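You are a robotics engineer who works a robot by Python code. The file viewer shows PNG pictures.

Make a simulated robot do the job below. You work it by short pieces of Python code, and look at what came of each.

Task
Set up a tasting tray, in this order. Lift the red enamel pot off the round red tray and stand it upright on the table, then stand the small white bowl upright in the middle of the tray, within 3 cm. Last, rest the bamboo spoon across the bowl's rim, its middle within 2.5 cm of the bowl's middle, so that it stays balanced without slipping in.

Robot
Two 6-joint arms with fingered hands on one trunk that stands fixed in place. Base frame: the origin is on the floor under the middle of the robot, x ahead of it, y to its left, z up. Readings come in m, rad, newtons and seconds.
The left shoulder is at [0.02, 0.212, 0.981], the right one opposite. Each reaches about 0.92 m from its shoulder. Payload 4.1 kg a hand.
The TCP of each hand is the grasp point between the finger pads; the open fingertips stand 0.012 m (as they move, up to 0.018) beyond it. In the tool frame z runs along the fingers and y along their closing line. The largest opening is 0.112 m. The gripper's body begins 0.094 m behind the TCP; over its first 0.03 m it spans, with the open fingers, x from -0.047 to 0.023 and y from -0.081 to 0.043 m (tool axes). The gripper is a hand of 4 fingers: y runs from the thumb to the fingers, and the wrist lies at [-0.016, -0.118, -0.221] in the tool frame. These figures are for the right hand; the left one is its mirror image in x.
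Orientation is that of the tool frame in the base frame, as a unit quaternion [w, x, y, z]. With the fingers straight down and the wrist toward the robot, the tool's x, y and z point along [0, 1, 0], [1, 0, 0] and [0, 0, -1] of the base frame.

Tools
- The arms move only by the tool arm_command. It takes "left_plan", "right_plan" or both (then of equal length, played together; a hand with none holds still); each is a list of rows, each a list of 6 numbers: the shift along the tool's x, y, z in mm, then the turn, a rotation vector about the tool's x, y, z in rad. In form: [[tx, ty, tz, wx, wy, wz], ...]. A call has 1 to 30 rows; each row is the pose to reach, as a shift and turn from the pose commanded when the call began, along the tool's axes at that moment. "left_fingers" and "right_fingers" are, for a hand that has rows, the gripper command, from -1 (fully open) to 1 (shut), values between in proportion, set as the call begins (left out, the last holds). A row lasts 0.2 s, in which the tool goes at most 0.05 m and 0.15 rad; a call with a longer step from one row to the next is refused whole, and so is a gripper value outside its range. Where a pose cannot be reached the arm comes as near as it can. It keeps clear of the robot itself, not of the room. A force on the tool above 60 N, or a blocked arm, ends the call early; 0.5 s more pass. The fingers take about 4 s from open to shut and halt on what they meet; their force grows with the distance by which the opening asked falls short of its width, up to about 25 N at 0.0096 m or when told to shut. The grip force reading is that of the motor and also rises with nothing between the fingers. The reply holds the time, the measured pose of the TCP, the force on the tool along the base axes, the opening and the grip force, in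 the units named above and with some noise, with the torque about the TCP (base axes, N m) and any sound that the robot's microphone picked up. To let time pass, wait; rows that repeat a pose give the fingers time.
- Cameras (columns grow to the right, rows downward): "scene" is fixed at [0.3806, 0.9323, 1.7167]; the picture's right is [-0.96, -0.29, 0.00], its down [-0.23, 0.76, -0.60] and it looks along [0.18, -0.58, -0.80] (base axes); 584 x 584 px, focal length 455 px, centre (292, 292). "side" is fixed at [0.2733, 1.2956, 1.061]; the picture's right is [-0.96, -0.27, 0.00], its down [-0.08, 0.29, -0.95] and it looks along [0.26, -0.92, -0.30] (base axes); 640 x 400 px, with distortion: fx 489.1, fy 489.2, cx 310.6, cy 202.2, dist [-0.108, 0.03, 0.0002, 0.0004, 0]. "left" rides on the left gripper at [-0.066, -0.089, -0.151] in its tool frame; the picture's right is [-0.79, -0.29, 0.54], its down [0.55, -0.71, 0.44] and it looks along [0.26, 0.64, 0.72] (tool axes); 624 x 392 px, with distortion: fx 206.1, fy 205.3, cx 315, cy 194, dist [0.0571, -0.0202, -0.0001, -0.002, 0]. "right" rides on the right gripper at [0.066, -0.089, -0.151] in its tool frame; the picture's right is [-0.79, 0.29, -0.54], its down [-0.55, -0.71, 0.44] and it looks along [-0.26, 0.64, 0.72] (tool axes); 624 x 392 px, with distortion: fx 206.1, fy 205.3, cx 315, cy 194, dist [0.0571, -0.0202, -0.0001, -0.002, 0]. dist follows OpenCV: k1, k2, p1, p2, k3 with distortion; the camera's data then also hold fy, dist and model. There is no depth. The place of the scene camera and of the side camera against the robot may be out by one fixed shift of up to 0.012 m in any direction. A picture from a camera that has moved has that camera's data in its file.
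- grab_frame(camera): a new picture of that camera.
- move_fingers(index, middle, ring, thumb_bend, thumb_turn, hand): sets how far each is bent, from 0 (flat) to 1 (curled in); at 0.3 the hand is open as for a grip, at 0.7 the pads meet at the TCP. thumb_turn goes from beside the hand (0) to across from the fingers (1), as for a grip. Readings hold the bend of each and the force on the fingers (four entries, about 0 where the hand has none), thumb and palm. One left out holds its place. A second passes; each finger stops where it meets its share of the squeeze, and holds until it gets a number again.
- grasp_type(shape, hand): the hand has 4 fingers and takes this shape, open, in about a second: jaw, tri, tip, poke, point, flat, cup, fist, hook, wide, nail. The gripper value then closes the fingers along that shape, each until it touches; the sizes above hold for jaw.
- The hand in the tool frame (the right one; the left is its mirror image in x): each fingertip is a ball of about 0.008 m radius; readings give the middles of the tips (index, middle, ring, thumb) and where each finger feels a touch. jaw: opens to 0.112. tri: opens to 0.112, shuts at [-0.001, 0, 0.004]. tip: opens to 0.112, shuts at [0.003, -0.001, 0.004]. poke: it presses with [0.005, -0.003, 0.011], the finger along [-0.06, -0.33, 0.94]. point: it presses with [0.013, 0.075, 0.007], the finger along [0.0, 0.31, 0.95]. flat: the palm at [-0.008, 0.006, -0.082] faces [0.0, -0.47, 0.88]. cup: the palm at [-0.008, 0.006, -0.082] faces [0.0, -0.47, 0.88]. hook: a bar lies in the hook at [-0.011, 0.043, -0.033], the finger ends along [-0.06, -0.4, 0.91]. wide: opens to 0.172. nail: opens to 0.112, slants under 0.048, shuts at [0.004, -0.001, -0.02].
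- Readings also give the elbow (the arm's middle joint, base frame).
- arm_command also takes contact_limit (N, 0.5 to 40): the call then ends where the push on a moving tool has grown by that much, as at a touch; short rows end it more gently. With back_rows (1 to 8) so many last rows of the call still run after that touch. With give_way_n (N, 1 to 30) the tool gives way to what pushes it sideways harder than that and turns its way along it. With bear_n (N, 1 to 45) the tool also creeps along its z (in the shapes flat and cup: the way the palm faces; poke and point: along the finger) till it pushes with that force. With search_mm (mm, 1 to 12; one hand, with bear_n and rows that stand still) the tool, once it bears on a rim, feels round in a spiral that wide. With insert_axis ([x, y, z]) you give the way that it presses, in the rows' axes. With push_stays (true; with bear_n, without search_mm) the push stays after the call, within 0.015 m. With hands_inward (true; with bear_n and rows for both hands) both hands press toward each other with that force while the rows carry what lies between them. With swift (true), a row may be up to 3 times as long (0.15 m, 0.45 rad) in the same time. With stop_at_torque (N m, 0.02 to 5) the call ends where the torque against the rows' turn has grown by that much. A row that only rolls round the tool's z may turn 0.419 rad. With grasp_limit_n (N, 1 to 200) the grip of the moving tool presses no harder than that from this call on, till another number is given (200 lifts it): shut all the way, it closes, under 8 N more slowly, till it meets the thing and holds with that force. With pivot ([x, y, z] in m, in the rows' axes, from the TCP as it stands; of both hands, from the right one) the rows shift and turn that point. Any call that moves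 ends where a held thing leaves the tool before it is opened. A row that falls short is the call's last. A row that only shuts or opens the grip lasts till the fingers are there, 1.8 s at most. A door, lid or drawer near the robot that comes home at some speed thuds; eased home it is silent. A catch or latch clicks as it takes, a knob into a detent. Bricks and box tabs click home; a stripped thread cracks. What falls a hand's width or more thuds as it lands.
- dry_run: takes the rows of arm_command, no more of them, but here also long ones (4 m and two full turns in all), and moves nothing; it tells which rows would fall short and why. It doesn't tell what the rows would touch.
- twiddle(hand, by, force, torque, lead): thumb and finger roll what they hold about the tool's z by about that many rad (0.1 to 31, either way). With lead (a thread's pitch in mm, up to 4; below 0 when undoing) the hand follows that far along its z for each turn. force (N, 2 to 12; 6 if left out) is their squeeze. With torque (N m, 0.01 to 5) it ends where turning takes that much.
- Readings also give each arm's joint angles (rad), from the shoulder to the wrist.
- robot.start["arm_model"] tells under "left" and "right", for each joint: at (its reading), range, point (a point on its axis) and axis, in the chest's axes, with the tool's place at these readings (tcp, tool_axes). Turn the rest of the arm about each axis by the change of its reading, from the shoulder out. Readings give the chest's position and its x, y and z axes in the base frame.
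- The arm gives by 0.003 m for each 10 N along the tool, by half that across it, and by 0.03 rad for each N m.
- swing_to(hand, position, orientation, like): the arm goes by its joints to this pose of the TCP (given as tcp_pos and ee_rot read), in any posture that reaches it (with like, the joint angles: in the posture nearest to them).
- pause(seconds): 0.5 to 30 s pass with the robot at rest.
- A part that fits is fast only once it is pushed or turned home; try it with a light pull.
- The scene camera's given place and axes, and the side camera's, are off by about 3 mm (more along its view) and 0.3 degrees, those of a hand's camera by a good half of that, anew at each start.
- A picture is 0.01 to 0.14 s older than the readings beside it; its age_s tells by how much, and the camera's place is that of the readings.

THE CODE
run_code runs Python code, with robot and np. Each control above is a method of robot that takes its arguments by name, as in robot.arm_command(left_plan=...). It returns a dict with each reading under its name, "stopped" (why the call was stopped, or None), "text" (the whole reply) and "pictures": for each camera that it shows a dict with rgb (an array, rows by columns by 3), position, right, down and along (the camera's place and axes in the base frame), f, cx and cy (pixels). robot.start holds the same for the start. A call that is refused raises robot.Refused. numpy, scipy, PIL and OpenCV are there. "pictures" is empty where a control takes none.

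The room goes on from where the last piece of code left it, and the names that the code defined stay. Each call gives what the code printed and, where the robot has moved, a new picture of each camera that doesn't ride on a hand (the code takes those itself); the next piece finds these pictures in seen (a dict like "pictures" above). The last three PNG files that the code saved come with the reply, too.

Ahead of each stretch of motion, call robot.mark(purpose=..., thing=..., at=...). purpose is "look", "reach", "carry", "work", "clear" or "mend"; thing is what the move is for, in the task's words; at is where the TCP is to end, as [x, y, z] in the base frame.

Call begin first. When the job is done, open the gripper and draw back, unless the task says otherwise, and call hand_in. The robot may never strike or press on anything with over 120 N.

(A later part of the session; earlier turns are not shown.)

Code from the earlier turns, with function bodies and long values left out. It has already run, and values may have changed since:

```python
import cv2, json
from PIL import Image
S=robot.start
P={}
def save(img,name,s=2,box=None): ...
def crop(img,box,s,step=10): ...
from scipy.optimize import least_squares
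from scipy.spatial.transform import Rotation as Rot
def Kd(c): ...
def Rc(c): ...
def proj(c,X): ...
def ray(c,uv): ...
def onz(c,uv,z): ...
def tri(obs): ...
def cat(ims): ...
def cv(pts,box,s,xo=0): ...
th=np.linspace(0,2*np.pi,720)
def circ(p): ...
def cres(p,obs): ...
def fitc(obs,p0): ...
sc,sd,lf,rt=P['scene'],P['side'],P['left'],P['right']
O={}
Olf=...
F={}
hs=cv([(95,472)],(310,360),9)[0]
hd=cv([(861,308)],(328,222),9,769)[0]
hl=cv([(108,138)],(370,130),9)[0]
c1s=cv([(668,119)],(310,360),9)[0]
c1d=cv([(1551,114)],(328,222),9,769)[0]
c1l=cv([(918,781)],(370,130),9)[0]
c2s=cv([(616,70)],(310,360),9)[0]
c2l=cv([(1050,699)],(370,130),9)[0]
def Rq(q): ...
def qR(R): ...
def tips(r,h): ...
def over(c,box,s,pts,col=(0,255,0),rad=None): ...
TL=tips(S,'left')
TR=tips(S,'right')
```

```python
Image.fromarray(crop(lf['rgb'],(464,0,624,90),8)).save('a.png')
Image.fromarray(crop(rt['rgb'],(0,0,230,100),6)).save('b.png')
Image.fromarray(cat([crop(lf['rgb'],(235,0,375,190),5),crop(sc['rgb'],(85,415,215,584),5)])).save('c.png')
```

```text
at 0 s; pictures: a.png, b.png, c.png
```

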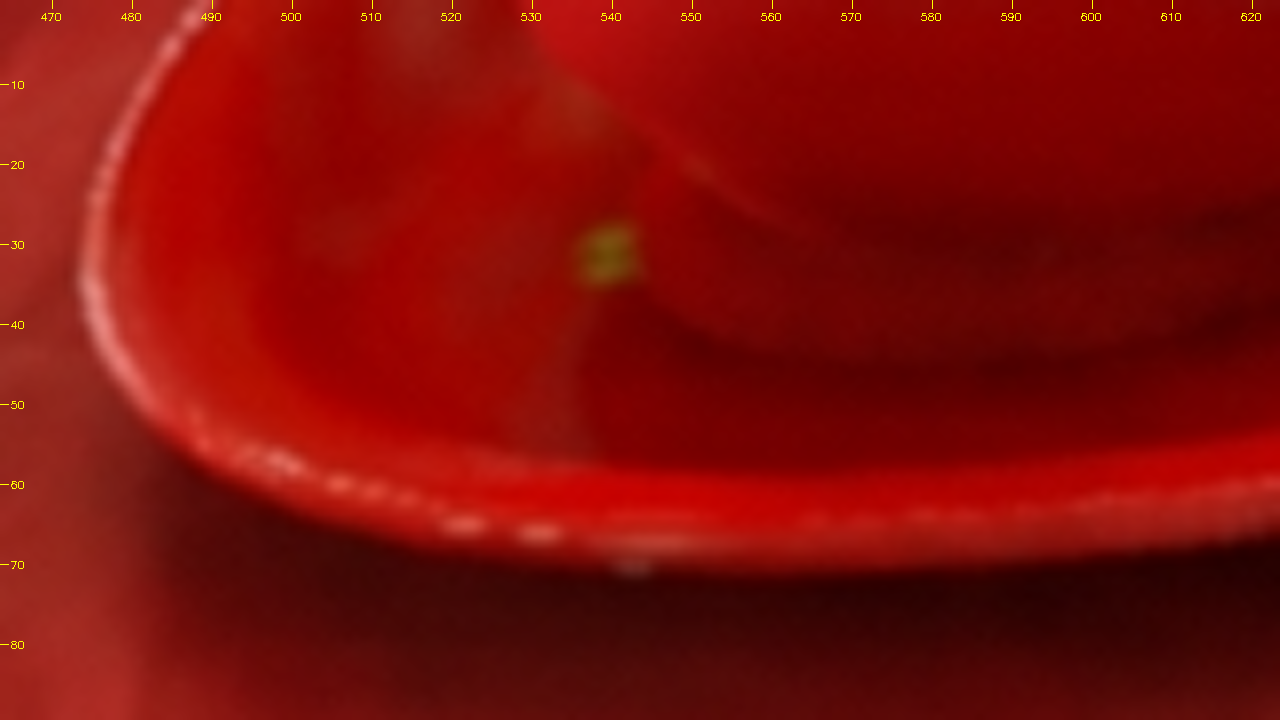

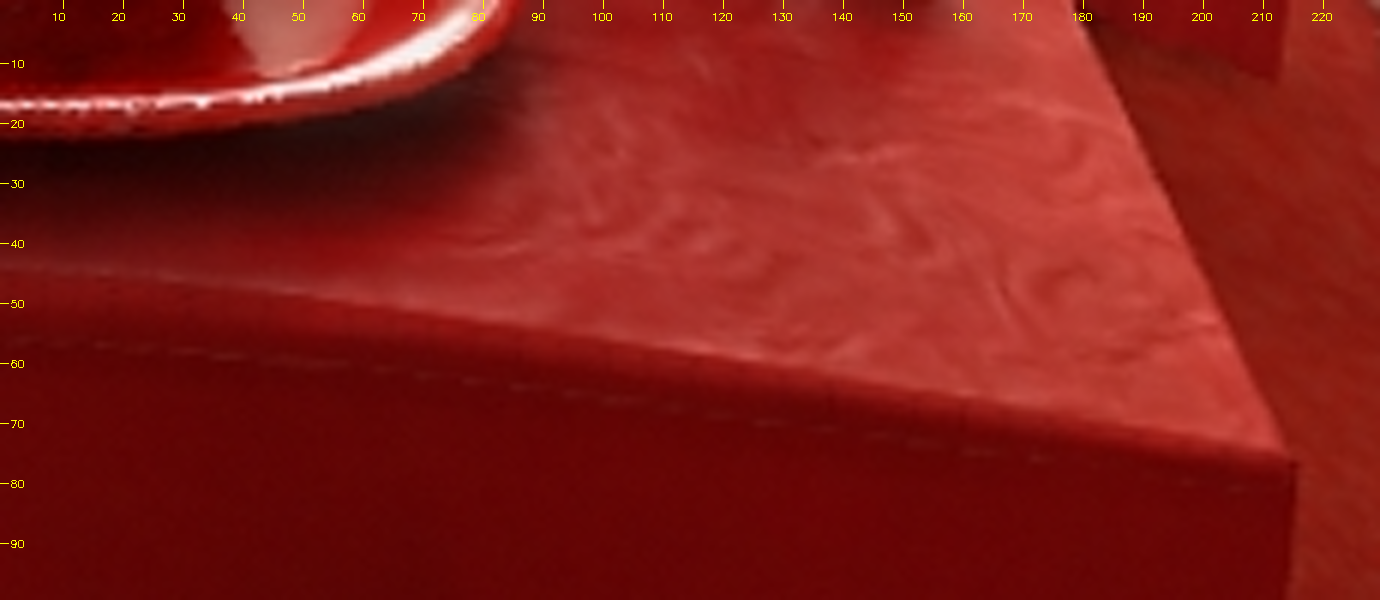

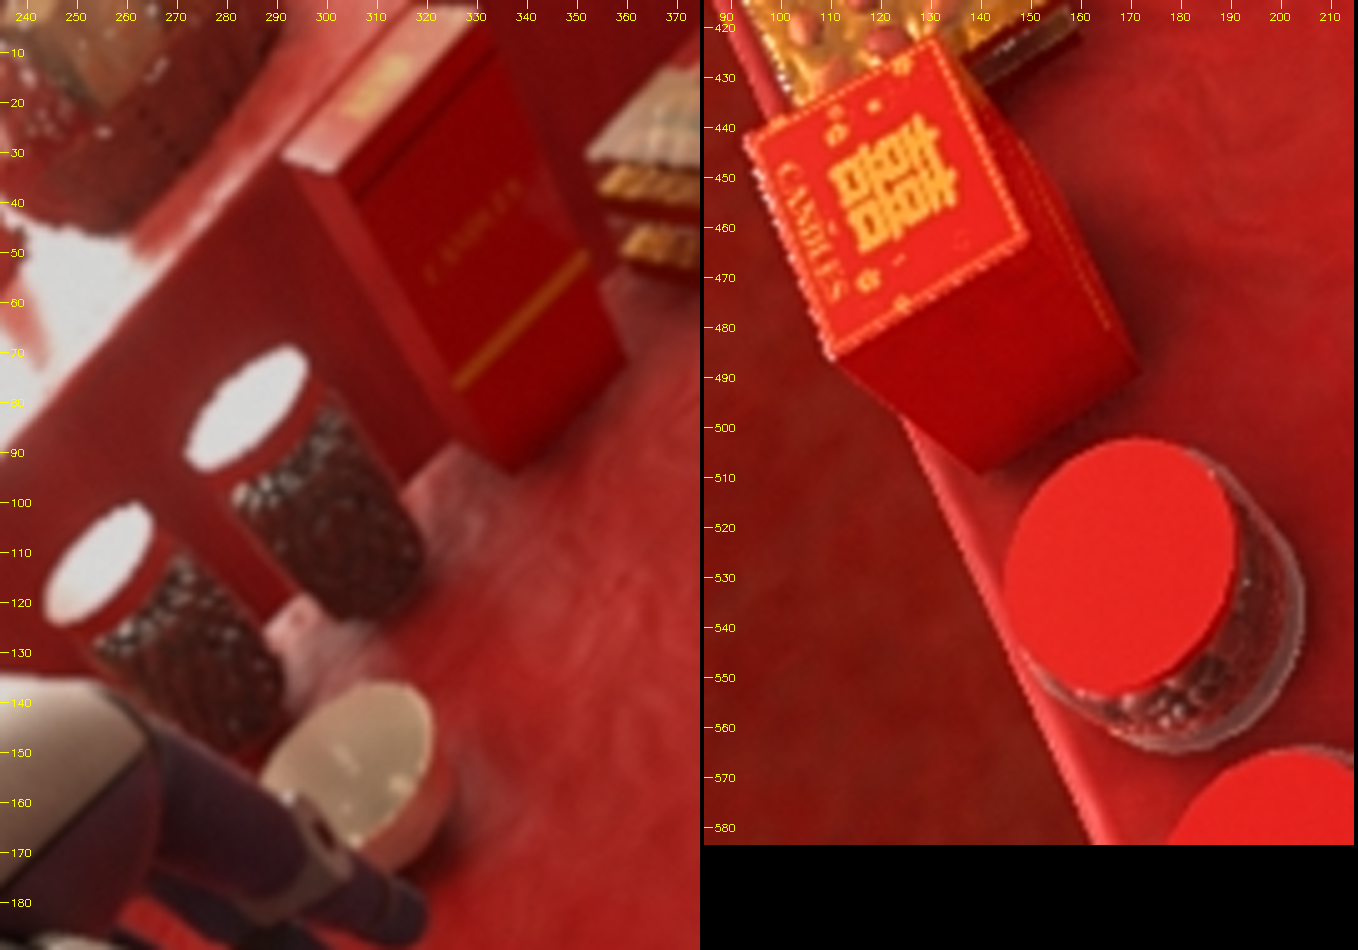

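```python
Image.fromarray(crop(sd['rgb'],(30,195,170,370),6)).save('a.png')
def adj(c,dp,dr,local=False):
    c=dict(c); R=Rc(c)
    c['position']=c['position']+(R.T@dp if local else dp)
    R=Rot.from_rotvec(dr).as_matrix()@R; c['right'],c['down'],c['along']=R; return c
def cams(x):
    return {'sc':adj(sc,x[0:3]+x[3:6],x[6:9]),'sd':adj(sd,x[0:3]+x[9:12],x[12:15]),'lf':adj(lf,x[15:18],x[18:21],True),'rt':adj(rt,x[21:24],x[24:27],True)}
sig=np.r_[[.007]*3,[.003]*3,[.004]*3,[.003]*3,[.004]*3,[.0015]*3,[.0025]*3,[.0015]*3,[.0025]*3]
nm=lambda c:'sc' if c is sc else 'sd' if c is sd else 'lf' if c is lf else 'rt'
CO={k:[(nm(c),u) for c,u in O[k]] for k in ['potrim','tray','bowl','mug']}
CO['mug'].append(('lf',Olf[1]))
CO['tray'].append(('lf',cv([(178,5),(115,115),(84,220),(80,310),(125,400),(220,478),(400,545),(600,570),(800,575),(1000,563),(1250,535)],(464,0),8)))
CO['tray'].append(('rt',cv([(10,138),(150,139),(300,120),(420,88),(490,50),(513,10)],(0,0),6)))
CO['bowl'].append(('lf',cv([(390,681),(340,692),(295,727),(266,770),(425,700),(434,735),(420,778),(385,820)],(235,0),5)))
PT={'hend':[('sc',hs),('sd',hd),('lf',hl)],'c1':[('sc',c1s),('sd',c1d),('lf',c1l)],'c2':[('sc',c2s),('lf',c2l)],
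 'tcorner':[('sc',np.array([226.5,199.5])),('rt',cv([(1293,458)],(0,0),6)[0])],
 'green':[('sc',cv([(472,781)],(170,215),7)[0]),('lf',cv([(608,256)],(464,0),8)[0]),('sd',cv([(358,712)],(165,125),7)[0])],
 'b1':[('sc',cv([(1029,240)],(85,415),5,704)[0]),('lf',cv([(331,174)],(235,0),5)[0]),('sd',np.array([109.2,222.5]))],
 'b2':[('sc',cv([(829,363)],(85,415),5,704)[0]),('lf',cv([(281,155)],(235,0),5)[0]),('sd',np.array([51.2,233.2]))],
 'b3':[('sc',cv([(936,35)],(85,415),5,704)[0]),('lf',cv([(478,7)],(235,0),5)[0]),('sd',np.array([93.5,205.7]))],
 'b1bot':[('sc',cv([(1142,371)],(85,415),5,704)[0]),('lf',cv([(511,475)],(235,0),5)[0])],
 'b2bot':[('sc',cv([(979,475)],(85,415),5,704)[0]),('sd',np.array([73.5,358.3]))]}
KN=[('sc',TL[i],u) for i,u in enumerate(cv([(143,335),(218,457),(293,565)],(390,370),11))]+[('sd',TL[i],u) for i,u in enumerate(cv([(858,482),(960,528),(1078,537),(1545,402)],(425,135),11,719))]
KN+=[('sc',TR[0],cv([(138,445)],(395,25),12)[0]),('sc',TR[3],cv([(638,480)],(395,25),12)[0]),('sd',TR[0],cv([(968,472)],(390,25),12,844)[0]),('sd',TR[3],cv([(1397,474)],(390,25),12,844)[0])]
ck=list(CO); pk=list(PT)
def res(x):
    C=cams(x); r=[x[:27]/sig]; i=27
    for k in ck:
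        r.append(cres(x[i:i+4],[(C[n],u) for n,u in CO[k]])/(1.5 if k=='tray' else 0.7)); i+=4
    for k in pk:
        for n,u in PT[k]: r.append((proj(C[n],x[i:i+3])[0]-u)/0.7)
        i+=3
    for n,X,u in KN: r.append((proj(C[n],X)[0]-u)/1.3)
    return np.concatenate(r)
C0=cams(np.zeros(27))
x0=np.r_[np.zeros(27),np.concatenate([F[k] for k in ck]),np.concatenate([tri([(C0[n],u) for n,u in PT[k]])[0] for k in pk])]
def jac(f):
    def J(x):
        f0=f(x); return np.array([(f(x+1e-5*e)-f0)/1e-5 for e in np.eye(len(x))]).T
    return J
s=least_squares(res,x0,jac=jac(res),x_scale=0.01,max_nfev=15); X=s.x
print(np.sqrt(np.mean(s.fun**2))); print(X[:27].reshape(-1,3))
sdv=np.sqrt(np.diag(np.linalg.inv(s.jac.T@s.jac)))
i=27;G={}
for k in ck: G[k]=X[i:i+4]; print(k,G[k],sdv[i:i+4]); i+=4
for k in pk: G[k]=X[i:i+3]; print(k,G[k],sdv[i:i+3]); i+=3
C=cams(X)
```

```text
1.5719139323143767
[[ 0.0061  0.0074 -0.0014]
 [-0.0043  0.0002 -0.0024]
 [-0.0005  0.0059 -0.0037]
 [ 0.0054  0.0012  0.0022]
 [ 0.0086 -0.0083  0.0115]
 [-0.0015  0.0038 -0.0019]
 [ 0.0012 -0.004   0.0063]
 [ 0.0001 -0.0004 -0.0001]
 [-0.0002  0.0003 -0.0011]]
potrim [0.7503 0.2346 0.8193 0.1007] [0.0018 0.002  0.0016 0.0006]
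tray [0.7485 0.2408 0.6669 0.1734] [0.0018 0.0016 0.0016 0.0009]
bowl [0.4598 0.7509 0.6791 0.0586] [0.0011 0.0016 0.0014 0.0003]
mug [0.3916 0.4537 0.6989 0.0378] [0.001  0.0012 0.0012 0.0003]
hend [0.4474 0.5245 0.704 ] [0.0013 0.0016 0.0016]
c1 [0.3238 0.3827 0.7054] [0.0011 0.0014 0.0018]
c2 [0.3406 0.3696 0.7005] [0.0015 0.0014 0.0033]
tcorner [ 0.9778 -0.1832  0.6204] [0.0033 0.0026 0.0032]
green [0.764  0.3149 0.6263] [0.0023 0.0019 0.0022]
b1 [0.7274 0.7654 0.8198] [0.002  0.0019 0.0017]
b2 [0.7767 0.8262 0.8204] [0.0022 0.002  0.0018]
b3 [0.8049 0.7025 0.8189] [0.0022 0.0019 0.0018]
b1bot [0.7281 0.7638 0.6247] [0.0025 0.0021 0.0033]
b2bot [0.7788 0.8235 0.6187] [0.0026 0.0023 0.0027]
at 0 s; pictures: a.png
```

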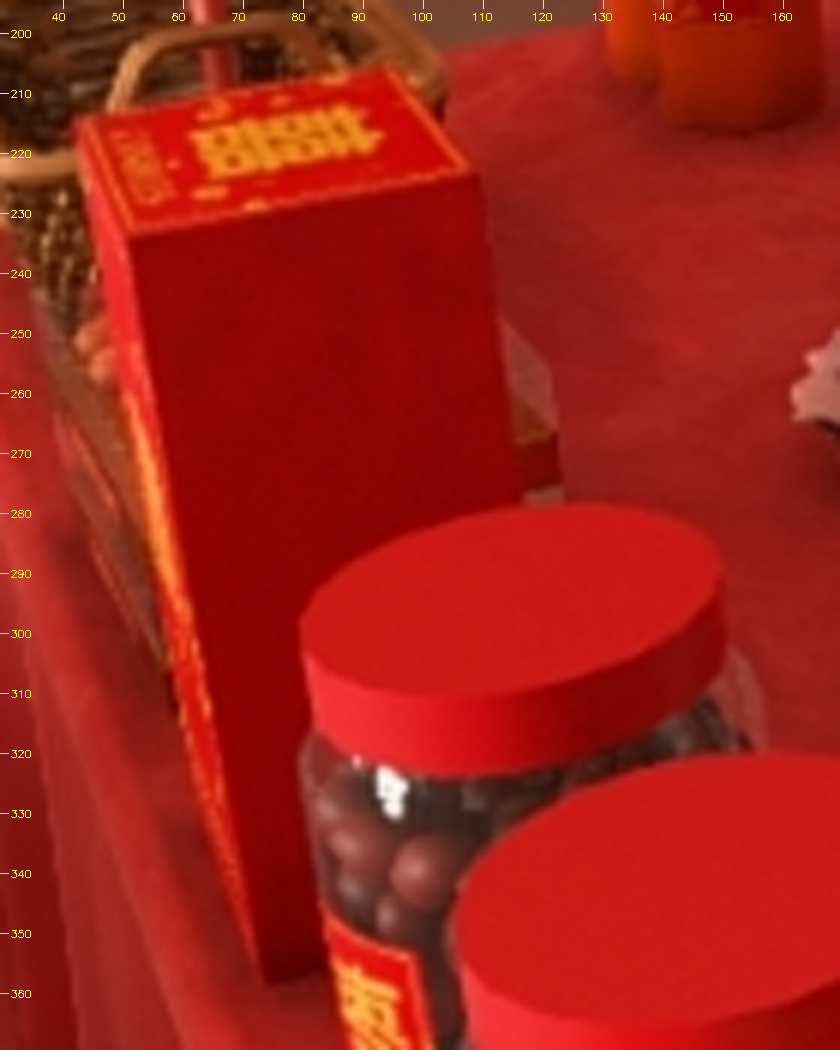

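```python
def report(X):
    C=cams(X); i=27; G={}
    for k in ck:
        G[k]=X[i:i+4]; print(k,G[k],[(n,round(float(np.sqrt(np.mean(cres(G[k],[(C[n],u)])**2))),2)) for n,u in CO[k]]); i+=4
    for k in pk:
        G[k]=X[i:i+3]; print(k,G[k],[(n,np.round(proj(C[n],G[k])[0]-u,1).tolist()) for n,u in PT[k]]); i+=3
    print([(n,np.round(proj(C[n],Xp)[0]-u,1).tolist()) for n,Xp,u in KN]); return C,G
report(X)
PT['green']=PT['green'][:2]
s=least_squares(res,X,jac=jac(res),x_scale=0.01,max_nfev=15); X=s.x
print(np.sqrt(np.mean(s.fun**2))); print(X[:27].reshape(-1,3))
C,G=report(X)
```

```text
potrim [0.7503 0.2346 0.8193 0.1007] [('sc', 0.35), ('sd', 0.52)]
tray [0.7485 0.2408 0.6669 0.1734] [('sc', 0.66), ('sd', 1.47), ('lf', 1.42), ('rt', 0.7)]
bowl [0.4598 0.7509 0.6791 0.0586] [('sc', 0.3), ('sd', 0.27), ('lf', 0.36)]
mug [0.3916 0.4537 0.6989 0.0378] [('sc', 0.23), ('sd', 0.61), ('lf', 0.38)]
hend [0.4474 0.5245 0.704 ] [('sc', [0.3, 0.2]), ('sd', [-0.6, -0.4]), ('lf', [0.1, 0.5])]
c1 [0.3238 0.3827 0.7054] [('sc', [0.4, 0.1]), ('sd', [-0.9, -0.3]), ('lf', [-0.1, 0.4])]
c2 [0.3406 0.3696 0.7005] [('sc', [0.1, 0.1]), ('lf', [0.0, -0.1])]
tcorner [ 0.9778 -0.1832  0.6204] [('sc', [-0.2, -0.3]), ('rt', [-0.3, 0.2])]
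green [0.764  0.3149 0.6263] [('sc', [-6.6, -1.2]), ('lf', [-1.7, -5.7]), ('sd', [9.9, 7.9])]
b1 [0.7274 0.7654 0.8198] [('sc', [0.4, 0.4]), ('lf', [0.4, -0.4]), ('sd', [-0.2, -0.1])]
b2 [0.7767 0.8262 0.8204] [('sc', [1.1, -0.1]), ('lf', [0.1, 0.0]), ('sd', [-0.9, -0.2])]
b3 [0.8049 0.7025 0.8189] [('sc', [-0.6, 0.0]), ('lf', [0.6, 1.5]), ('sd', [0.0, -1.2])]
b1bot [0.7281 0.7638 0.6247] [('sc', [-0.1, -0.2]), ('lf', [-0.2, 0.2])]
b2bot [0.7788 0.8235 0.6187] [('sc', [0.4, -0.1]), ('sd', [-0.3, -0.0])]
[('sc', [0.8, 0.8]), ('sc', [-0.3, 0.2]), ('sc', [0.4, -0.4]), ('sd', [1.5, 0.0]), ('sd', [1.1, 0.1]), ('sd', [1.1, -0.3]), ('sd', [-0.7, 0.8]), ('sc', [1.2, 0.0]), ('sc', [0.6, 0.4]), ('sd', [-0.0, -1.7]), ('sd', [-0.6, -1.1])]
0.44942493752607615
[[ 0.0044  0.0066 -0.0032]
 [ 0.0002  0.0003 -0.001 ]
 [ 0.0003  0.0026 -0.0048]
 [ 0.0007  0.0009  0.0004]
 [ 0.0022 -0.0009  0.0038]
 [-0.0006  0.0024 -0.0019]
 [ 0.0018  0.0001  0.0003]
 [-0.0002 -0.0005 -0.0004]
 [-0.0004  0.0014 -0.001 ]]
potrim [0.7469 0.2394 0.8256 0.0999] [('sc', 0.25), ('sd', 0.25)]
tray [0.7462 0.2405 0.6695 0.1741] [('sc', 0.69), ('sd', 0.57), ('lf', 0.85), ('rt', 0.78)]
bowl [0.4597 0.7506 0.6804 0.0586] [('sc', 0.29), ('sd', 0.18), ('lf', 0.4)]
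mug [0.3913 0.454  0.7003 0.0376] [('sc', 0.23), ('sd', 0.28), ('lf', 0.29)]
hend [0.4474 0.5245 0.7054] [('sc', [0.1, 0.1]), ('sd', [-0.2, -0.1]), ('lf', [0.1, 0.1])]
c1 [0.3239 0.3834 0.7064] [('sc', [0.0, 0.1]), ('sd', [-0.1, -0.1]), ('lf', [0.0, 0.0])]
c2 [0.3397 0.3703 0.7022] [('sc', [0.1, 0.1]), ('lf', [0.0, -0.1])]
tcorner [ 0.9743 -0.1828  0.6217] [('sc', [-0.3, -0.5]), ('rt', [-0.5, 0.4])]
green [0.7427 0.3132 0.6257] [('sc', [0.0, 0.3]), ('lf', [0.1, -0.1])]
b1 [0.7272 0.7641 0.8217] [('sc', [0.3, 0.1]), ('lf', [-0.1, -0.8]), ('sd', [0.0, 0.4])]
b2 [0.7766 0.8248 0.8225] [('sc', [0.8, -0.3]), ('lf', [-0.4, -0.4]), ('sd', [-0.5, 0.3])]
b3 [0.8045 0.7015 0.821 ] [('sc', [-0.9, -0.2]), ('lf', [-0.1, 0.6]), ('sd', [0.6, -0.2])]
b1bot [0.7273 0.7629 0.6257] [('sc', [-0.1, -0.1]), ('lf', [-0.1, 0.2])]
b2bot [0.7785 0.8231 0.6224] [('sc', [-0.3, 0.1]), ('sd', [0.2, 0.0])]
[('sc', [0.7, 0.8]), ('sc', [-0.3, 0.2]), ('sc', [0.4, -0.4]), ('sd', [1.2, -0.1]), ('sd', [0.8, -0.1]), ('sd', [0.7, -0.7]), ('sd', [-0.5, 0.3]), ('sc', [0.3, -0.3]), ('sc', [-0.4, 0.1]), ('sd', [0.7, -0.3]), ('sd', [0.1, -0.0])]
at 0 s; pictures: none, as the robot has not moved
```

```python
ZT=0.622
def fix(c,n):
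    return {'sc':lambda:adj(c,X[0:3]+X[3:6],X[6:9]),'sd':lambda:adj(c,X[0:3]+X[9:12],X[12:15]),'lf':lambda:adj(c,X[15:18],X[18:21],True),'rt':lambda:adj(c,X[21:24],X[24:27],True)}[n]()
def ortho(c,z,xr=(-0.1,1.4),yr=(-0.4,1.3),res_=0.0015):
    xs=np.arange(xr[1],xr[0],-res_); ys=np.arange(yr[1],yr[0],-res_)
    XX,YY=np.meshgrid(xs,ys,indexing='ij'); Pw=np.c_[XX.ravel(),YY.ravel(),np.full(XX.size,z)]
    Y=(Pw-c['position'])@Rc(c).T; K,d=Kd(c); a=Y[:,0]/Y[:,2]; b=Y[:,1]/Y[:,2]; r2=a*a+b*b; k=1+d[0]*r2+d[1]*r2*r2
    u=K[0,0]*(a*k+2*d[2]*a*b+d[3]*(r2+2*a*a))+K[0,2]; v=K[1,1]*(b*k+d[2]*(r2+2*b*b)+2*d[3]*a*b)+K[1,2]
    u[(Y[:,2]<0.01)|(r2>3.5)]=-10
    im=cv2.remap(np.ascontiguousarray(c['rgb']),u.reshape(XX.shape).astype('f'),v.reshape(XX.shape).astype('f'),cv2.INTER_LINEAR)
    for x in np.arange(np.ceil(xr[0]*10)/10,xr[1],0.1):
        r=int((xr[1]-x)/res_); cv2.line(im,(0,r),(im.shape[1],r),(90,90,90),1); cv2.putText(im,'%.1f'%x,(2,r-2),0,.4,(255,255,0),1)
    for y in np.arange(np.ceil(yr[0]*10)/10,yr[1],0.1):
        r=int((yr[1]-y)/res_); cv2.line(im,(r,0),(r,im.shape[0]),(90,90,90),1); cv2.putText(im,'%.1f'%y,(r+2,12),0,.4,(255,255,0),1)
    return im
Image.fromarray(ortho(C['sc'],ZT)).save('a.png')
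# silhouettes -> (r,z) about the axis
def rz(c,uv,cen):
    out=[]
    for d in ray(c,uv):
        o=c['position']; t=((cen[:2]-o[:2])@d[:2])/(d[:2]@d[:2]); p=o+t*d; out.append([np.linalg.norm(p[:2]-cen[:2]),p[2]])
    return np.array(out)
print(rz(C['sd'],cv([(252,185),(290,222),(325,270),(358,316),(325,360),(292,415),(278,470),(276,530),(290,585),(330,635),(375,685),(842,163),(800,205),(770,250),(744,295),(775,340),(812,395),(832,460),(836,520),(810,570),(770,630),(740,675)],(165,125),7),G['potrim']))
print(fitc([(C['sc'],O['neck'][0][1])],[.747,.239,.78,.062]))
for z in [.77,.775,.78,.785,.79]:
    q=onz(C['sc'],O['neck'][0][1],z); print(z,np.linalg.norm(q[:,:2]-G['potrim'][:2],axis=1))
def drawc(im,c,box,s,p,col=(0,255,0)):
    q=proj(c,circ(p)); q=((q-np.array(box[:2])+.5)*s).astype(np.int32); cv2.polylines(im,[q],True,col,1)
box=(243,305,343,390); im=crop(sd['rgb'],box,9)
for r,z in [(0.0586,.6804),(0.054,.67),(0.051,.655),(.046,.643),(.028,.622)]: drawc(im,C['sd'],box,9,[*G['bowl'][:2],z,r])
Image.fromarray(im).save('b.png')
box=(165,125,325,255); im=crop(sd['rgb'],box,7)
for r,z in [(0.1,.8256),(0.067,.78),(0.098,.715),(.06,.645),(.07,.626)]: drawc(im,C['sd'],box,7,[*G['potrim'][:2],z,r])
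Image.fromarray(im).save('c.png')
```

```text
[[0.0998 0.824 ]
 [0.0879 0.8105]
 [0.077  0.7931]
 [0.0667 0.7763]
 [0.0787 0.7615]
 [0.0911 0.7429]
 [0.097  0.7236]
 [0.099  0.702 ]
 [0.0954 0.6816]
 [0.0826 0.6618]
 [0.068  0.6418]
 [0.1007 0.8261]
 [0.0861 0.8113]
 [0.0755 0.7954]
 [0.0662 0.7795]
 [0.0767 0.7634]
 [0.0893 0.7436]
 [0.096  0.7199]
 [0.0971 0.6978]
 [0.0877 0.6791]
 [0.073  0.6565]
 [0.0619 0.6394]]
(array([ 1.1581, -0.5531, -0.2755,  0.1332]), np.float64(0.21280827933657998))
0.77 [0.0654 0.0695 0.0728 0.0721 0.0693 0.0647 0.0613 0.0588 0.0603]
0.775 [0.0641 0.0663 0.0684 0.0676 0.0656 0.0628 0.0613 0.0608 0.0613]
0.78 [0.063  0.0633 0.0641 0.0631 0.062  0.061  0.0615 0.0629 0.0625]
0.785 [0.0623 0.0605 0.0597 0.0586 0.0585 0.0596 0.062  0.0652 0.064 ]
0.79 [0.0618 0.0578 0.0554 0.0541 0.0552 0.0584 0.0628 0.0676 0.0656]
at 0 s; pictures: a.png, b.png, c.png
```

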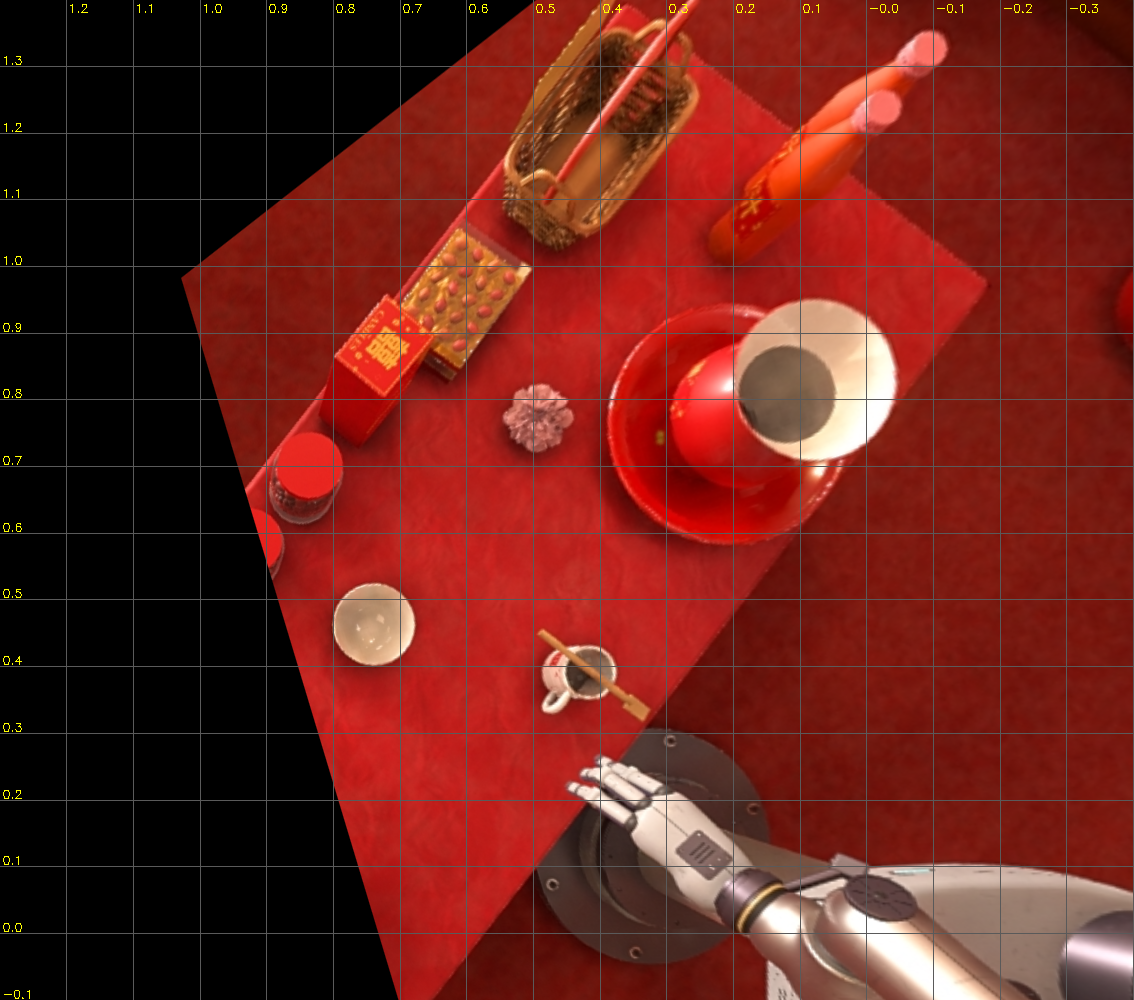

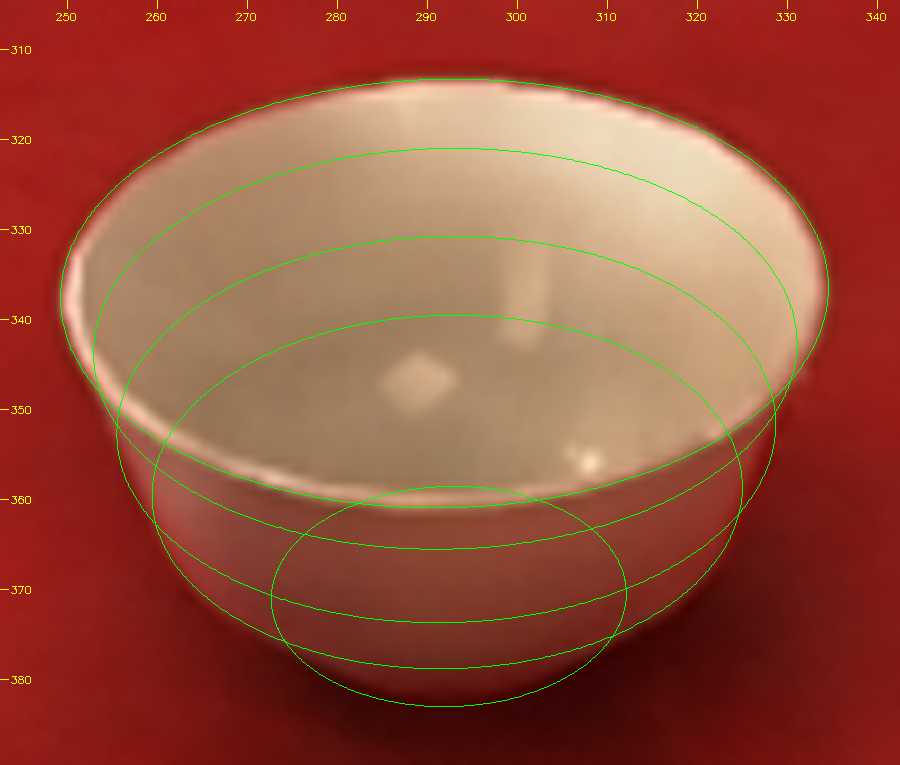

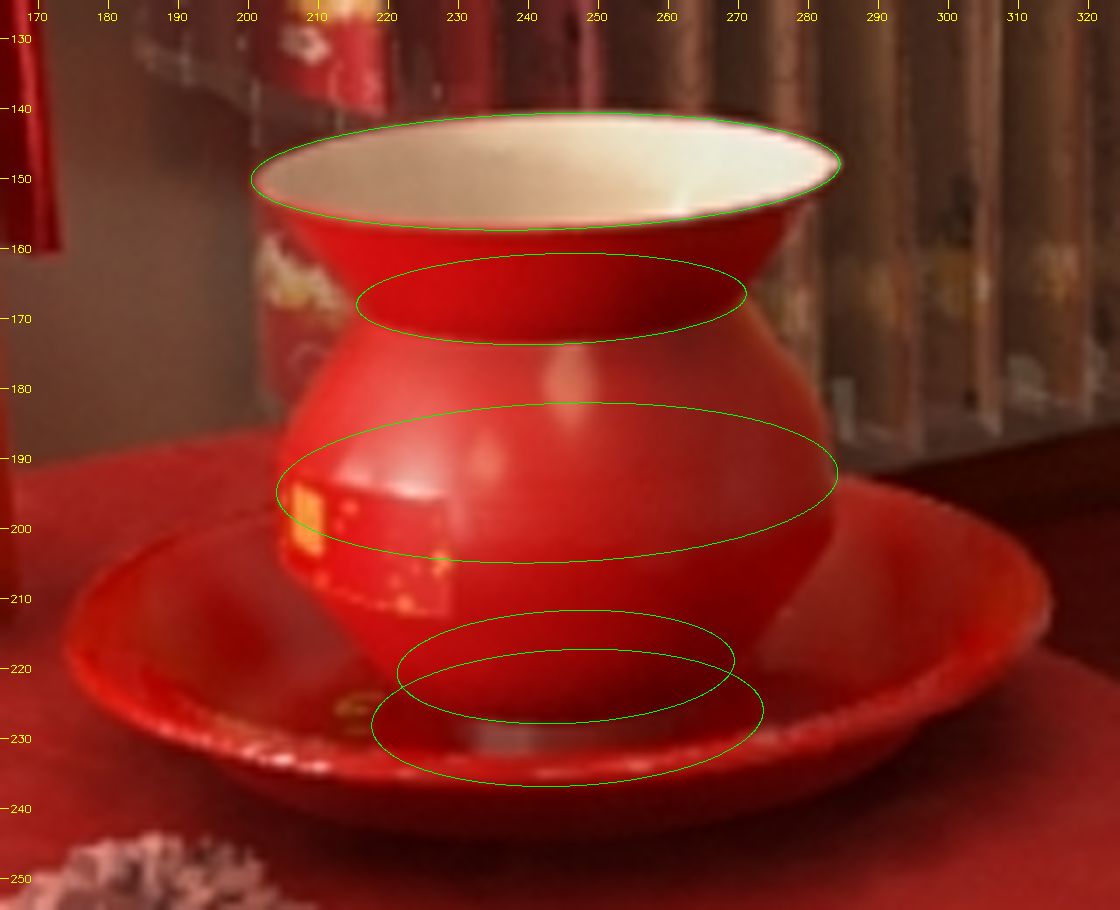

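```python
def Rtool(yaw,a=0):
    yaw=np.radians(yaw);a=np.radians(a); f=np.array([np.cos(yaw),np.sin(yaw),0]); up=np.array([0,0,1.])
    z=f*np.sin(a)-up*np.cos(a); y=f*np.cos(a)+up*np.sin(a); return np.c_[np.cross(y,z),y,z]
def fwd(yaw): return np.array([np.cos(np.radians(yaw)),np.sin(np.radians(yaw)),0])
UP=np.array([0,0,1.])
CMD={h:(np.array(S[h+'_tcp_pos']),Rq(S[h+'_ee_rot'])) for h in ['left','right']}
def rows(h,poses):
    p0,R0=CMD[h]; return [list(map(float,np.r_[R0.T@(p-p0)*1000,Rot.from_matrix(R0.T@R).as_rotvec()])) for p,R in poses]
# table edges and bottles
e1=onz(C['rt'],cv([(20,268),(400,303),(800,365),(1100,420),(1290,457)],(0,0),6),ZT); e2=onz(C['rt'],cv([(1075,5),(1130,125),(1200,270),(1260,395)],(0,0),6),ZT)
print(e1,e2)
print('edge scene',onz(C['sc'],[(226.5,199.5),(260,236),(319,299),(376,360),(583,575),(165,225),(80,264)],ZT))
print('caps',tri([(C['sc'],np.array([139,215.])),(C['sd'],np.array([146,119.]))]),tri([(C['sc'],np.array([126,197.5])),(C['sd'],np.array([135.5,116.]))]))
pot=G['potrim'][:3]*[1,1,0]; place=np.array([0.935,0.0,0])
for yaw0,yaw1,a1 in [(30,13,54),(30,13,70),(30,13,45)]:
    g=pot-0.0765*fwd(yaw0)+0.7975*UP; g2=place-0.0765*fwd(yaw1)+0.7935*UP
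    w=-np.sin(np.radians(37))*fwd(yaw0)+np.cos(np.radians(37))*UP
    r=robot.dry_run(right_plan=rows('right',[(g+0.09*w,Rtool(yaw0,54)),(g,Rtool(yaw0,54)),(g+0.08*UP,Rtool(yaw0,54)),(g2+0.08*UP,Rtool(yaw1,a1)),(g2,Rtool(yaw1,a1)),(g2+0.02*fwd(yaw1),Rtool(yaw1,a1))]))
    print(r['text'])
b=G['bowl'][:3]; t=G['tray'][:3]
r=robot.dry_run(left_plan=rows('left',[(b+0.08*UP,Rtool(50)),(b-0.008*UP,Rtool(50)),(b+0.1*UP,Rtool(50)),(t+0.1*UP,Rtool(0)),(t+0.005*UP,Rtool(0)),(t+0.1*UP,Rtool(0)),(np.array([.39,.451,.78]),Rtool(-38)),(np.array([.39,.451,.707]),Rtool(-38)),(t+0.1*UP,Rtool(-20)),(t+0.02*UP,Rtool(-20)),(t+0.02*UP,Rtool(-38))]))
print(r['text'])
```

```text
[[ 0.6337  0.0937  0.622 ]
 [ 0.7152  0.0321  0.622 ]
 [ 0.8125 -0.0448  0.622 ]
 [ 0.9045 -0.1207  0.622 ]
 [ 0.9762 -0.1815  0.622 ]] [[ 1.2012  0.104   0.622 ]
 [ 1.136   0.0231  0.622 ]
 [ 1.064  -0.0693  0.622 ]
 [ 1.0046 -0.145   0.622 ]]
edge scene [[ 0.9719 -0.1803  0.622 ]
 [ 0.7983 -0.0441  0.622 ]
 [ 0.5447  0.1511  0.622 ]
 [ 0.3453  0.3048  0.622 ]
 [-0.1483  0.673   0.622 ]
 [ 1.1245 -0.0014  0.622 ]
 [ 1.3043  0.2337  0.622 ]]
caps (array([1.0311, 0.2088, 0.8821]), [array([-0.2,  0.1]), array([ 0.2, -0. ])]) (array([1.0999, 0.156 , 0.8808]), [array([-0.3,  0.1]), array([0.3, 0. ])])
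right hand would fall short: row 1, 2, 3, 4, 5, 6 (row 1: joint 6 at its end (1 is at the shoulder); short by 0.393 m and 0.541 rad; another posture of the arm reaches the last pose)
right fingertips at the last pose, as now bent (base frame): [[0.917, 0.008, 0.843], [0.923, -0.014, 0.844], [0.925, -0.038, 0.846], [0.845, -0.021, 0.741]]
right hand would fall short: row 1, 2, 3, 4, 5, 6 (row 1: joint 6 at its end (1 is at the shoulder); short by 0.393 m and 0.541 rad; no clear posture reaches the last pose from here)
right fingertips at the last pose, as now bent (base frame): [[0.902, 0.004, 0.852], [0.908, -0.018, 0.853], [0.909, -0.041, 0.854], [0.861, -0.017, 0.733]]
right hand would fall short: row 1, 2, 3, 4, 5, 6 (row 1: joint 6 at its end (1 is at the shoulder); short by 0.393 m and 0.541 rad; another posture of the arm reaches the last pose)
right fingertips at the last pose, as now bent (base frame): [[0.924, 0.009, 0.836], [0.93, -0.013, 0.837], [0.932, -0.036, 0.84], [0.838, -0.023, 0.748]]
left hand would fall short: row 1, 2, 3, 4, 5, 6, 7, 8, 9, 10, 11 (row 1: joint 6 at its end (1 is at the shoulder); short by 0.035 m and 0.017 rad; another posture of the arm reaches the last pose)
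left fingertips at the last pose, as now bent (base frame): [[0.789, 0.192, 0.685], [0.803, 0.209, 0.685], [0.818, 0.227, 0.689], [0.696, 0.279, 0.687]]
at 0 s; pictures: scene, side
```

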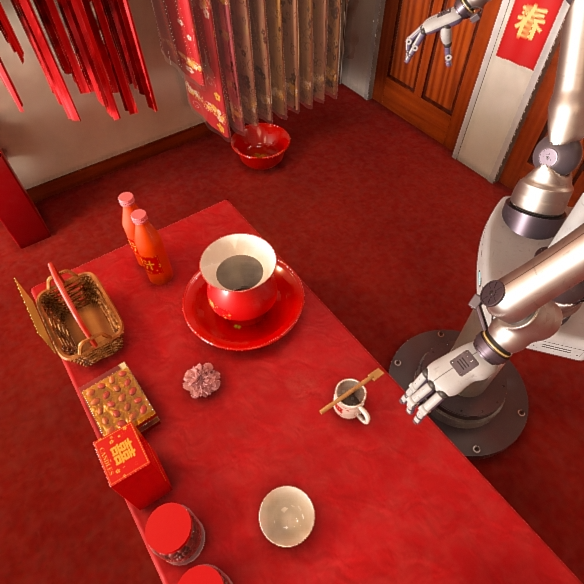

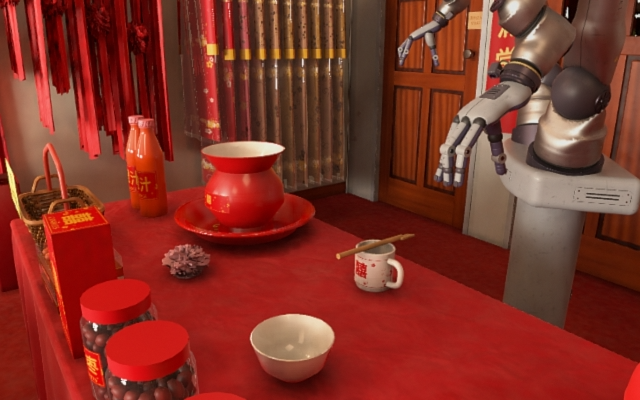

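```python
AM=S['arm_model']; CH=np.array([0,0,0.981]); JI=[0,1,3,4,5,6]
def fk(h,q,full=False):
    m=AM[h]; R=np.eye(3); t=np.zeros(3); pts=[];axs=[]
    for j in JI:
        a=np.array(m['axis'][j]); a=a/np.linalg.norm(a); p=np.array(m['point'][j])
        pts.append(R@p+t+CH); axs.append(R@a)
        Rj=cv2.Rodrigues(a*(q[j]-m['at'][j]))[0]; t=R@(p-Rj@p)+t; R=R@Rj
    p=R@np.array(m['tcp'])+t+CH; Rt=R@Rot.from_matrix(np.array(m['tool_axes']).T).as_matrix()
    return (p,Rt,np.array(pts),np.array(axs)) if full else (p,Rt)
def ik(h,p,R,q0,it=60):
    q=np.array(q0,float)
    for _ in range(it):
        pp,RR,pts,axs=fk(h,q,True); e=np.r_[p-pp,0.3*Rot.from_matrix(R@RR.T).as_rotvec()]
        if np.linalg.norm(e)<1e-5: break
        J=np.vstack([np.cross(axs,pp-pts).T,0.3*axs.T]); dq=J.T@np.linalg.solve(J@J.T+1e-5*np.eye(6),e)
        dq*=min(1,0.4/np.abs(dq).max()); q[JI]+=dq
    return q,np.linalg.norm(e)
def inr(h,q):
    r=np.array(AM[h]['range']); return min((q-r[:,0])[JI].min(),(r[:,1]-q)[JI].min())
def allik(h,p,R,n=30):
    r=np.array(AM[h]['range']); rng=np.random.default_rng(0); out=[]
    for _ in range(n):
        q,e=ik(h,p,R,rng.uniform(r[:,0],r[:,1])); q=(q+np.pi)%(2*np.pi)-np.pi
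        if e<1e-4 and inr(h,q)>0 and not any(np.abs(q-o).max()<0.02 for o in out): out.append(q)
    return out
print(fk('right',S['right_joint angles'],True))
for h,yaws in [('right',[10,30,50]),('left',[-30,0,30])]:
  for yaw0 in yaws:
    g=pot-0.0765*fwd(yaw0)+0.7975*UP
    print(h,'pot',yaw0,[np.round(q,2).tolist() for q in allik(h,g,Rtool(yaw0,54))])
for yaw1 in [0,13,30]:
    print('place',yaw1,[np.round(q,2).tolist() for q in allik('right',place-0.0765*fwd(yaw1)+0.7935*UP,Rtool(yaw1,54))])
for y in [0,25,50,75,100]: print('bowl',y,[np.round(q,2).tolist() for q in allik('left',b-0.008*UP,Rtool(y))])
for y in [-50,-25,0,25,50]: print('tray',y,[np.round(q,2).tolist() for q in allik('left',t+0.005*UP,Rtool(y))])
for y in [-38,142]: print('spoon',y,[np.round(q,2).tolist() for q in allik('left',np.array([.39,.451,.707]),Rtool(y))])
```

```text
(array([ 0.3991, -0.5649,  1.0106]), array([[-0.001 ,  1.    ,  0.0024],
       [ 1.    ,  0.001 , -0.0026],
       [-0.0026,  0.0024, -1.    ]]), array([[ 0.02  , -0.1566,  0.8296],
       [ 0.02  , -0.2119,  0.981 ],
       [ 0.0863, -0.3813,  1.3077],
       [ 0.1621, -0.4413,  1.3148],
       [ 0.2804, -0.5808,  1.2317],
       [ 0.3227, -0.5809,  1.176 ]]), array([[ 0.    ,  0.3429, -0.9394],
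       [ 0.5793,  0.7657,  0.2795],
       [ 0.5793,  0.7657,  0.2795],
       [ 0.8111, -0.5077, -0.2906],
       [ 0.5843,  0.681 ,  0.4413],
       [ 0.6038, -0.0015, -0.7972]]))
right pot 10 [[-0.53, 1.52, 0.0, 1.35, -2.77, 1.27, 2.7], [-0.74, 1.54, 0.0, 1.1, 0.64, -1.11, -0.64]]
right pot 30 [[-0.55, 1.42, 0.0, 1.4, 0.06, -1.09, -0.32]]
right pot 50 [[-0.17, 1.43, 0.0, 1.01, 2.17, 0.82, -2.78], [-0.33, 1.4, 0.0, 1.36, -0.6, -1.0, -0.01]]
left pot -30 [[0.53, 1.05, 0.0, 1.34, 1.88, 1.1, -2.73], [0.43, 1.02, 0.0, 1.78, -1.0, -1.22, -0.02]]
left pot 0 [[0.37, 1.06, 0.0, 1.89, 2.76, 1.41, 2.86], [0.07, 1.06, 0.0, 2.0, -0.08, -1.5, -0.34]]
left pot 30 [[-0.02, 1.21, 0.0, 1.89, -2.64, 1.73, 2.82], [-0.25, 1.23, 0.0, 1.62, 0.72, -1.54, -0.5]]
place 0 [[-0.31, 1.61, 0.0, 0.59, 0.48, -0.71, -0.73]]
place 13 [[-0.21, 1.52, 0.0, 0.81, -0.02, -0.7, -0.33]]
place 30 [[-0.04, 1.58, 0.0, 0.67, -0.79, -0.67, 0.29], [-0.0, 1.87, 0.0, 0.07, -1.23, -0.53, 0.79]]
bowl 0 [[0.95, 1.15, 0.0, 0.48, 0.44, 0.9, -1.24], [1.12, 1.09, 0.0, 0.85, -2.46, -0.73, 1.49]]
bowl 25 [[0.9, 0.98, 0.0, 0.97, 0.3, 0.37, -0.8], [1.03, 0.93, 0.0, 1.32, -1.86, -0.21, 1.26]]
bowl 50 [[1.01, 0.91, 0.0, 1.37, -2.5, 0.09, 2.27]]
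bowl 75 [[0.86, 0.92, 0.0, 1.44, -1.87, 0.45, 2.09], [0.89, 0.97, 0.0, 0.97, 2.14, -0.49, -2.02]]
bowl 100 [[0.75, 1.01, 0.0, 1.25, -1.41, 0.76, 2.08], [0.82, 1.07, 0.0, 0.74, 2.13, -0.86, -1.68]]
tray -50 []
tray -25 [[0.09, 1.33, 0.0, 0.74, 0.03, 0.5, -0.65]]
tray 0 [[0.14, 1.21, 0.0, 1.26, -1.75, 0.19, 1.43]]
tray 25 [[0.05, 1.25, 0.0, 1.24, -1.69, 0.51, 1.79], [0.1, 1.31, 0.0, 0.74, 2.18, -0.59, -2.22]]
tray 50 [[-0.05, 1.38, 0.0, 1.0, -1.35, 0.84, 1.86], [0.02, 1.47, 0.0, 0.41, 2.14, -0.97, -1.9]]
spoon -38 [[0.74, 0.64, 0.0, 1.78, 0.81, 0.55, -2.16], [0.88, 0.6, 0.0, 2.17, -1.79, -0.44, 0.24]]
spoon 142 [[0.42, 0.84, 0.0, 1.56, 2.2, -1.22, -0.42]]
at 0 s; pictures: none, as the robot has not moved
```

```python
def detJ(h,q):
    pp,RR,pts,axs=fk(h,q,True); return np.linalg.det(np.vstack([np.cross(axs,pp-pts).T,axs.T]))
def mj(n):
    s=np.arange(1,n+1)/n; return 0.5*(3*s**2-2*s**3)+0.5*(0.5-0.5*np.cos(np.pi*s))
qR0=np.array(S['right_joint angles']); qL0=np.array(S['left_joint angles'])
yaw0=30; A=54
g=pot-0.0765*fwd(yaw0)+0.7975*UP; w=-np.sin(np.radians(37))*fwd(yaw0)+np.cos(np.radians(37))*UP
qp,e=ik('right',g+0.09*w,Rtool(yaw0,A),[-0.55,1.42,0,1.4,0.06,-1.09,-0.32]); print(qp,e)
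path=[qR0+(qp-qR0)*s for s in mj(30)]
for q in path[::3]: print(fk('right',q)[0],round(detJ('right',q),4))
rw=rows('right',[fk('right',q) for q in path]); print(np.linalg.norm(np.diff(np.array(rw)[:,:3],axis=0),axis=1).max())
print(robot.dry_run(right_plan=rw)['text'])
qb,e=ik('left',b+0.07*UP,Rtool(20),[0.9,0.98,0,0.97,0.3,0.37,-0.8]); print(qb,e)
path=[qL0+(qb-qL0)*s for s in mj(15)]
print(detJ('left',qL0))
for q in path[::2]: print(fk('left',q)[0],round(detJ('left',q),4))
print(robot.dry_run(left_plan=rows('left',[fk('left',q) for q in path]+[(b-0.008*UP,Rtool(20)),(b+0.09*UP,Rtool(20)),(t+0.1*UP,Rtool(-20)),(t+0.005*UP,Rtool(-20)),(t+0.1*UP,Rtool(-20)),(np.array([.39,.451,.78]),Rtool(-38)),(np.array([.39,.451,.707]),Rtool(-38)),(t+0.1*UP,Rtool(-20)),(t+0.02*UP,Rtool(-20))]))['text'])
```

```text
[-0.6056  1.1778  0.      1.7292  0.1105 -1.1817 -0.3312] 1.7770804622001048e-07
[ 0.4014 -0.5642  1.0098] 0.0262
[ 0.4352 -0.5525  0.9979] 0.025
[ 0.5013 -0.5194  0.9757] 0.0212
[ 0.5841 -0.4537  0.9491] 0.013
[ 0.6613 -0.351   0.9242] 0.0003
[ 0.7112 -0.2206  0.9046] -0.0148
[ 0.723  -0.0842  0.8907] -0.0284
[0.7022 0.0344 0.8811] -0.0378
[0.6674 0.1193 0.8743] -0.0425
[0.6399 0.1653 0.8702] -0.0441
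47.42662772638288
every row is in reach
right fingertips at the last pose, as now bent (base frame): [[0.663, 0.205, 0.919], [0.675, 0.185, 0.919], [0.684, 0.164, 0.922], [0.603, 0.156, 0.817]]
[ 0.8809  0.8496  0.      0.9705  0.281   0.5243 -0.8298] 2.6989288082473444e-07
0.0030865728528350973
[0.2365 0.4864 0.8619] 0.003
[0.2728 0.5157 0.8628] 0.0023
[0.3298 0.565  0.8591] -0.0007
[0.3874 0.6219 0.8443] -0.0074
[0.4299 0.6751 0.8175] -0.0158
[0.452  0.7165 0.7858] -0.0217
[0.4589 0.742  0.7603] -0.0236
[0.4597 0.7506 0.7504] -0.0236
every row is in reach
left fingertips at the last pose, as now bent (base frame): [[0.801, 0.207, 0.685], [0.81, 0.228, 0.685], [0.818, 0.25, 0.689], [0.686, 0.262, 0.687]]
at 0 s; pictures: scene, side
```

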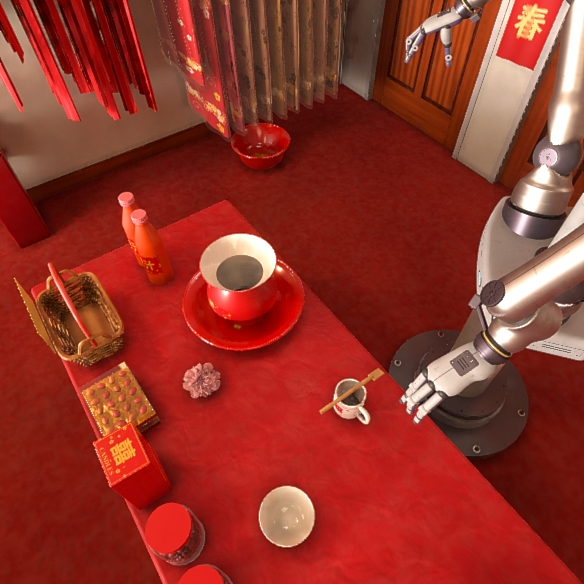

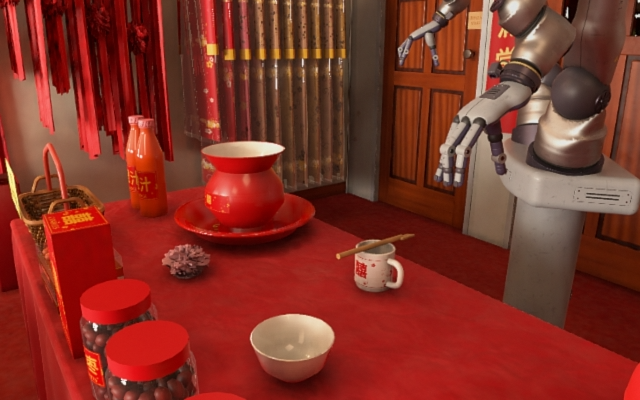

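```python
ppre=g+0.13*w; Rg=Rtool(yaw0,A)
qp,e=ik('right',ppre,Rg,qp)
robot.mark(purpose='reach',thing='red enamel pot',at=g.tolist())
r=robot.swing_to(hand='right',position=ppre.tolist(),orientation=[float(v) for v in qR(Rg)],like=qp.tolist())
print(r['text']); print(ppre,qR(Rg))
CMD['right']=(ppre,Rg)
def grab(n):
    r=robot.grab_frame(camera={'sc':'scene','sd':'side','lf':'left','rt':'right'}[n]); return fix(list(r['pictures'].values())[0] if len(r['pictures'])==1 else r['pictures'][{'sc':'scene','sd':'side','lf':'left','rt':'right'}[n]],n),r
c,r=grab('rt')
def drawc(im,c,box,s,p,col=(0,255,0)):
    Xc=circ(p); Y=(Xc-c['position'])@Rc(c).T; ok=(Y[:,2]>0.01)&((Y[:,0]**2+Y[:,1]**2)/Y[:,2]**2<3.5)
    q=proj(c,Xc[ok]) if ok.any() else np.zeros((0,2)); q=((q-np.array(box[:2])+.5)*s).astype(np.int32)
    for u in q[::3]: cv2.circle(im,tuple(map(int,u)),1,col,-1)
box=(0,0,624,392); im=crop(c['rgb'],box,2,50)
drawc(im,c,box,2,G['potrim']); drawc(im,c,box,2,G['tray']); drawc(im,c,box,2,[*G['potrim'][:2],.779,.066])
Image.fromarray(im).save('a.png')
```

```text
clock: 3.1
left_tcp_pos: [0.2312, 0.4841, 0.8611]
left_ee_rot: [0.0, 0.407, 0.913, 0.0]
left_contact_force: [0.8, 0.1, -0.2]
left_moment: [0.05, -0.01, -0.01]
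left_grip_width: 0.1115
left_finger_force: 0.0
left_shape: jaw
left_bend: [0.3, 0.3, 0.3, 0.3, 0.97]
left_finger forces: [0.0, 0.0, 0.1, 0.0, 0.1, 0.0]
left_fingertips: [[-0.0117, 0.0623, 0.0035], [0.0114, 0.0638, 0.0045], [0.0346, 0.0634, -0.0009], [-0.0008, -0.0634, 0.0026]]
left_joint angles: [0.764, -0.096, 0.0, 2.447, 0.97, -0.195, -1.164]
left_elbow: [0.0224, 0.3405, 1.3332]
right_tcp_pos: [0.612, 0.1614, 0.9014]
right_ee_rot: [0.227, 0.446, 0.771, 0.393]
right_contact_force: [0.2, -0.4, -0.8]
right_moment: [-0.02, -0.04, 0.03]
right_grip_width: 0.1117
right_finger_force: 0.1
right_shape: jaw
right_bend: [0.3, 0.3, 0.3, 0.3, 0.97]
right_finger forces: [0.0, 0.0, 0.1, 0.0, 0.0, 0.1]
right_fingertips: [[0.0117, 0.0624, 0.0037], [-0.0109, 0.0637, 0.0045], [-0.034, 0.0644, 0.0003], [0.0, -0.0635, 0.0024]]
right_joint angles: [-0.634, 1.073, 0.0, 1.847, 0.141, -1.197, -0.337]
right_elbow: [0.2982, -0.0689, 1.1887]
chest position: [0.0003, 0.0009, 0.9814]
chest axes: [[1.0, 0.0, 0.0], [0.0, 1.0, 0.0], [0.0, 0.0, 1.0]]
[0.6129 0.1621 0.9013] [np.float64(0.22699524986977337), np.float64(0.44550326209418395), np.float64(0.7716342848848003), np.float64(0.39316730585124005)]
at 3 s; pictures: scene, side, a.png
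```

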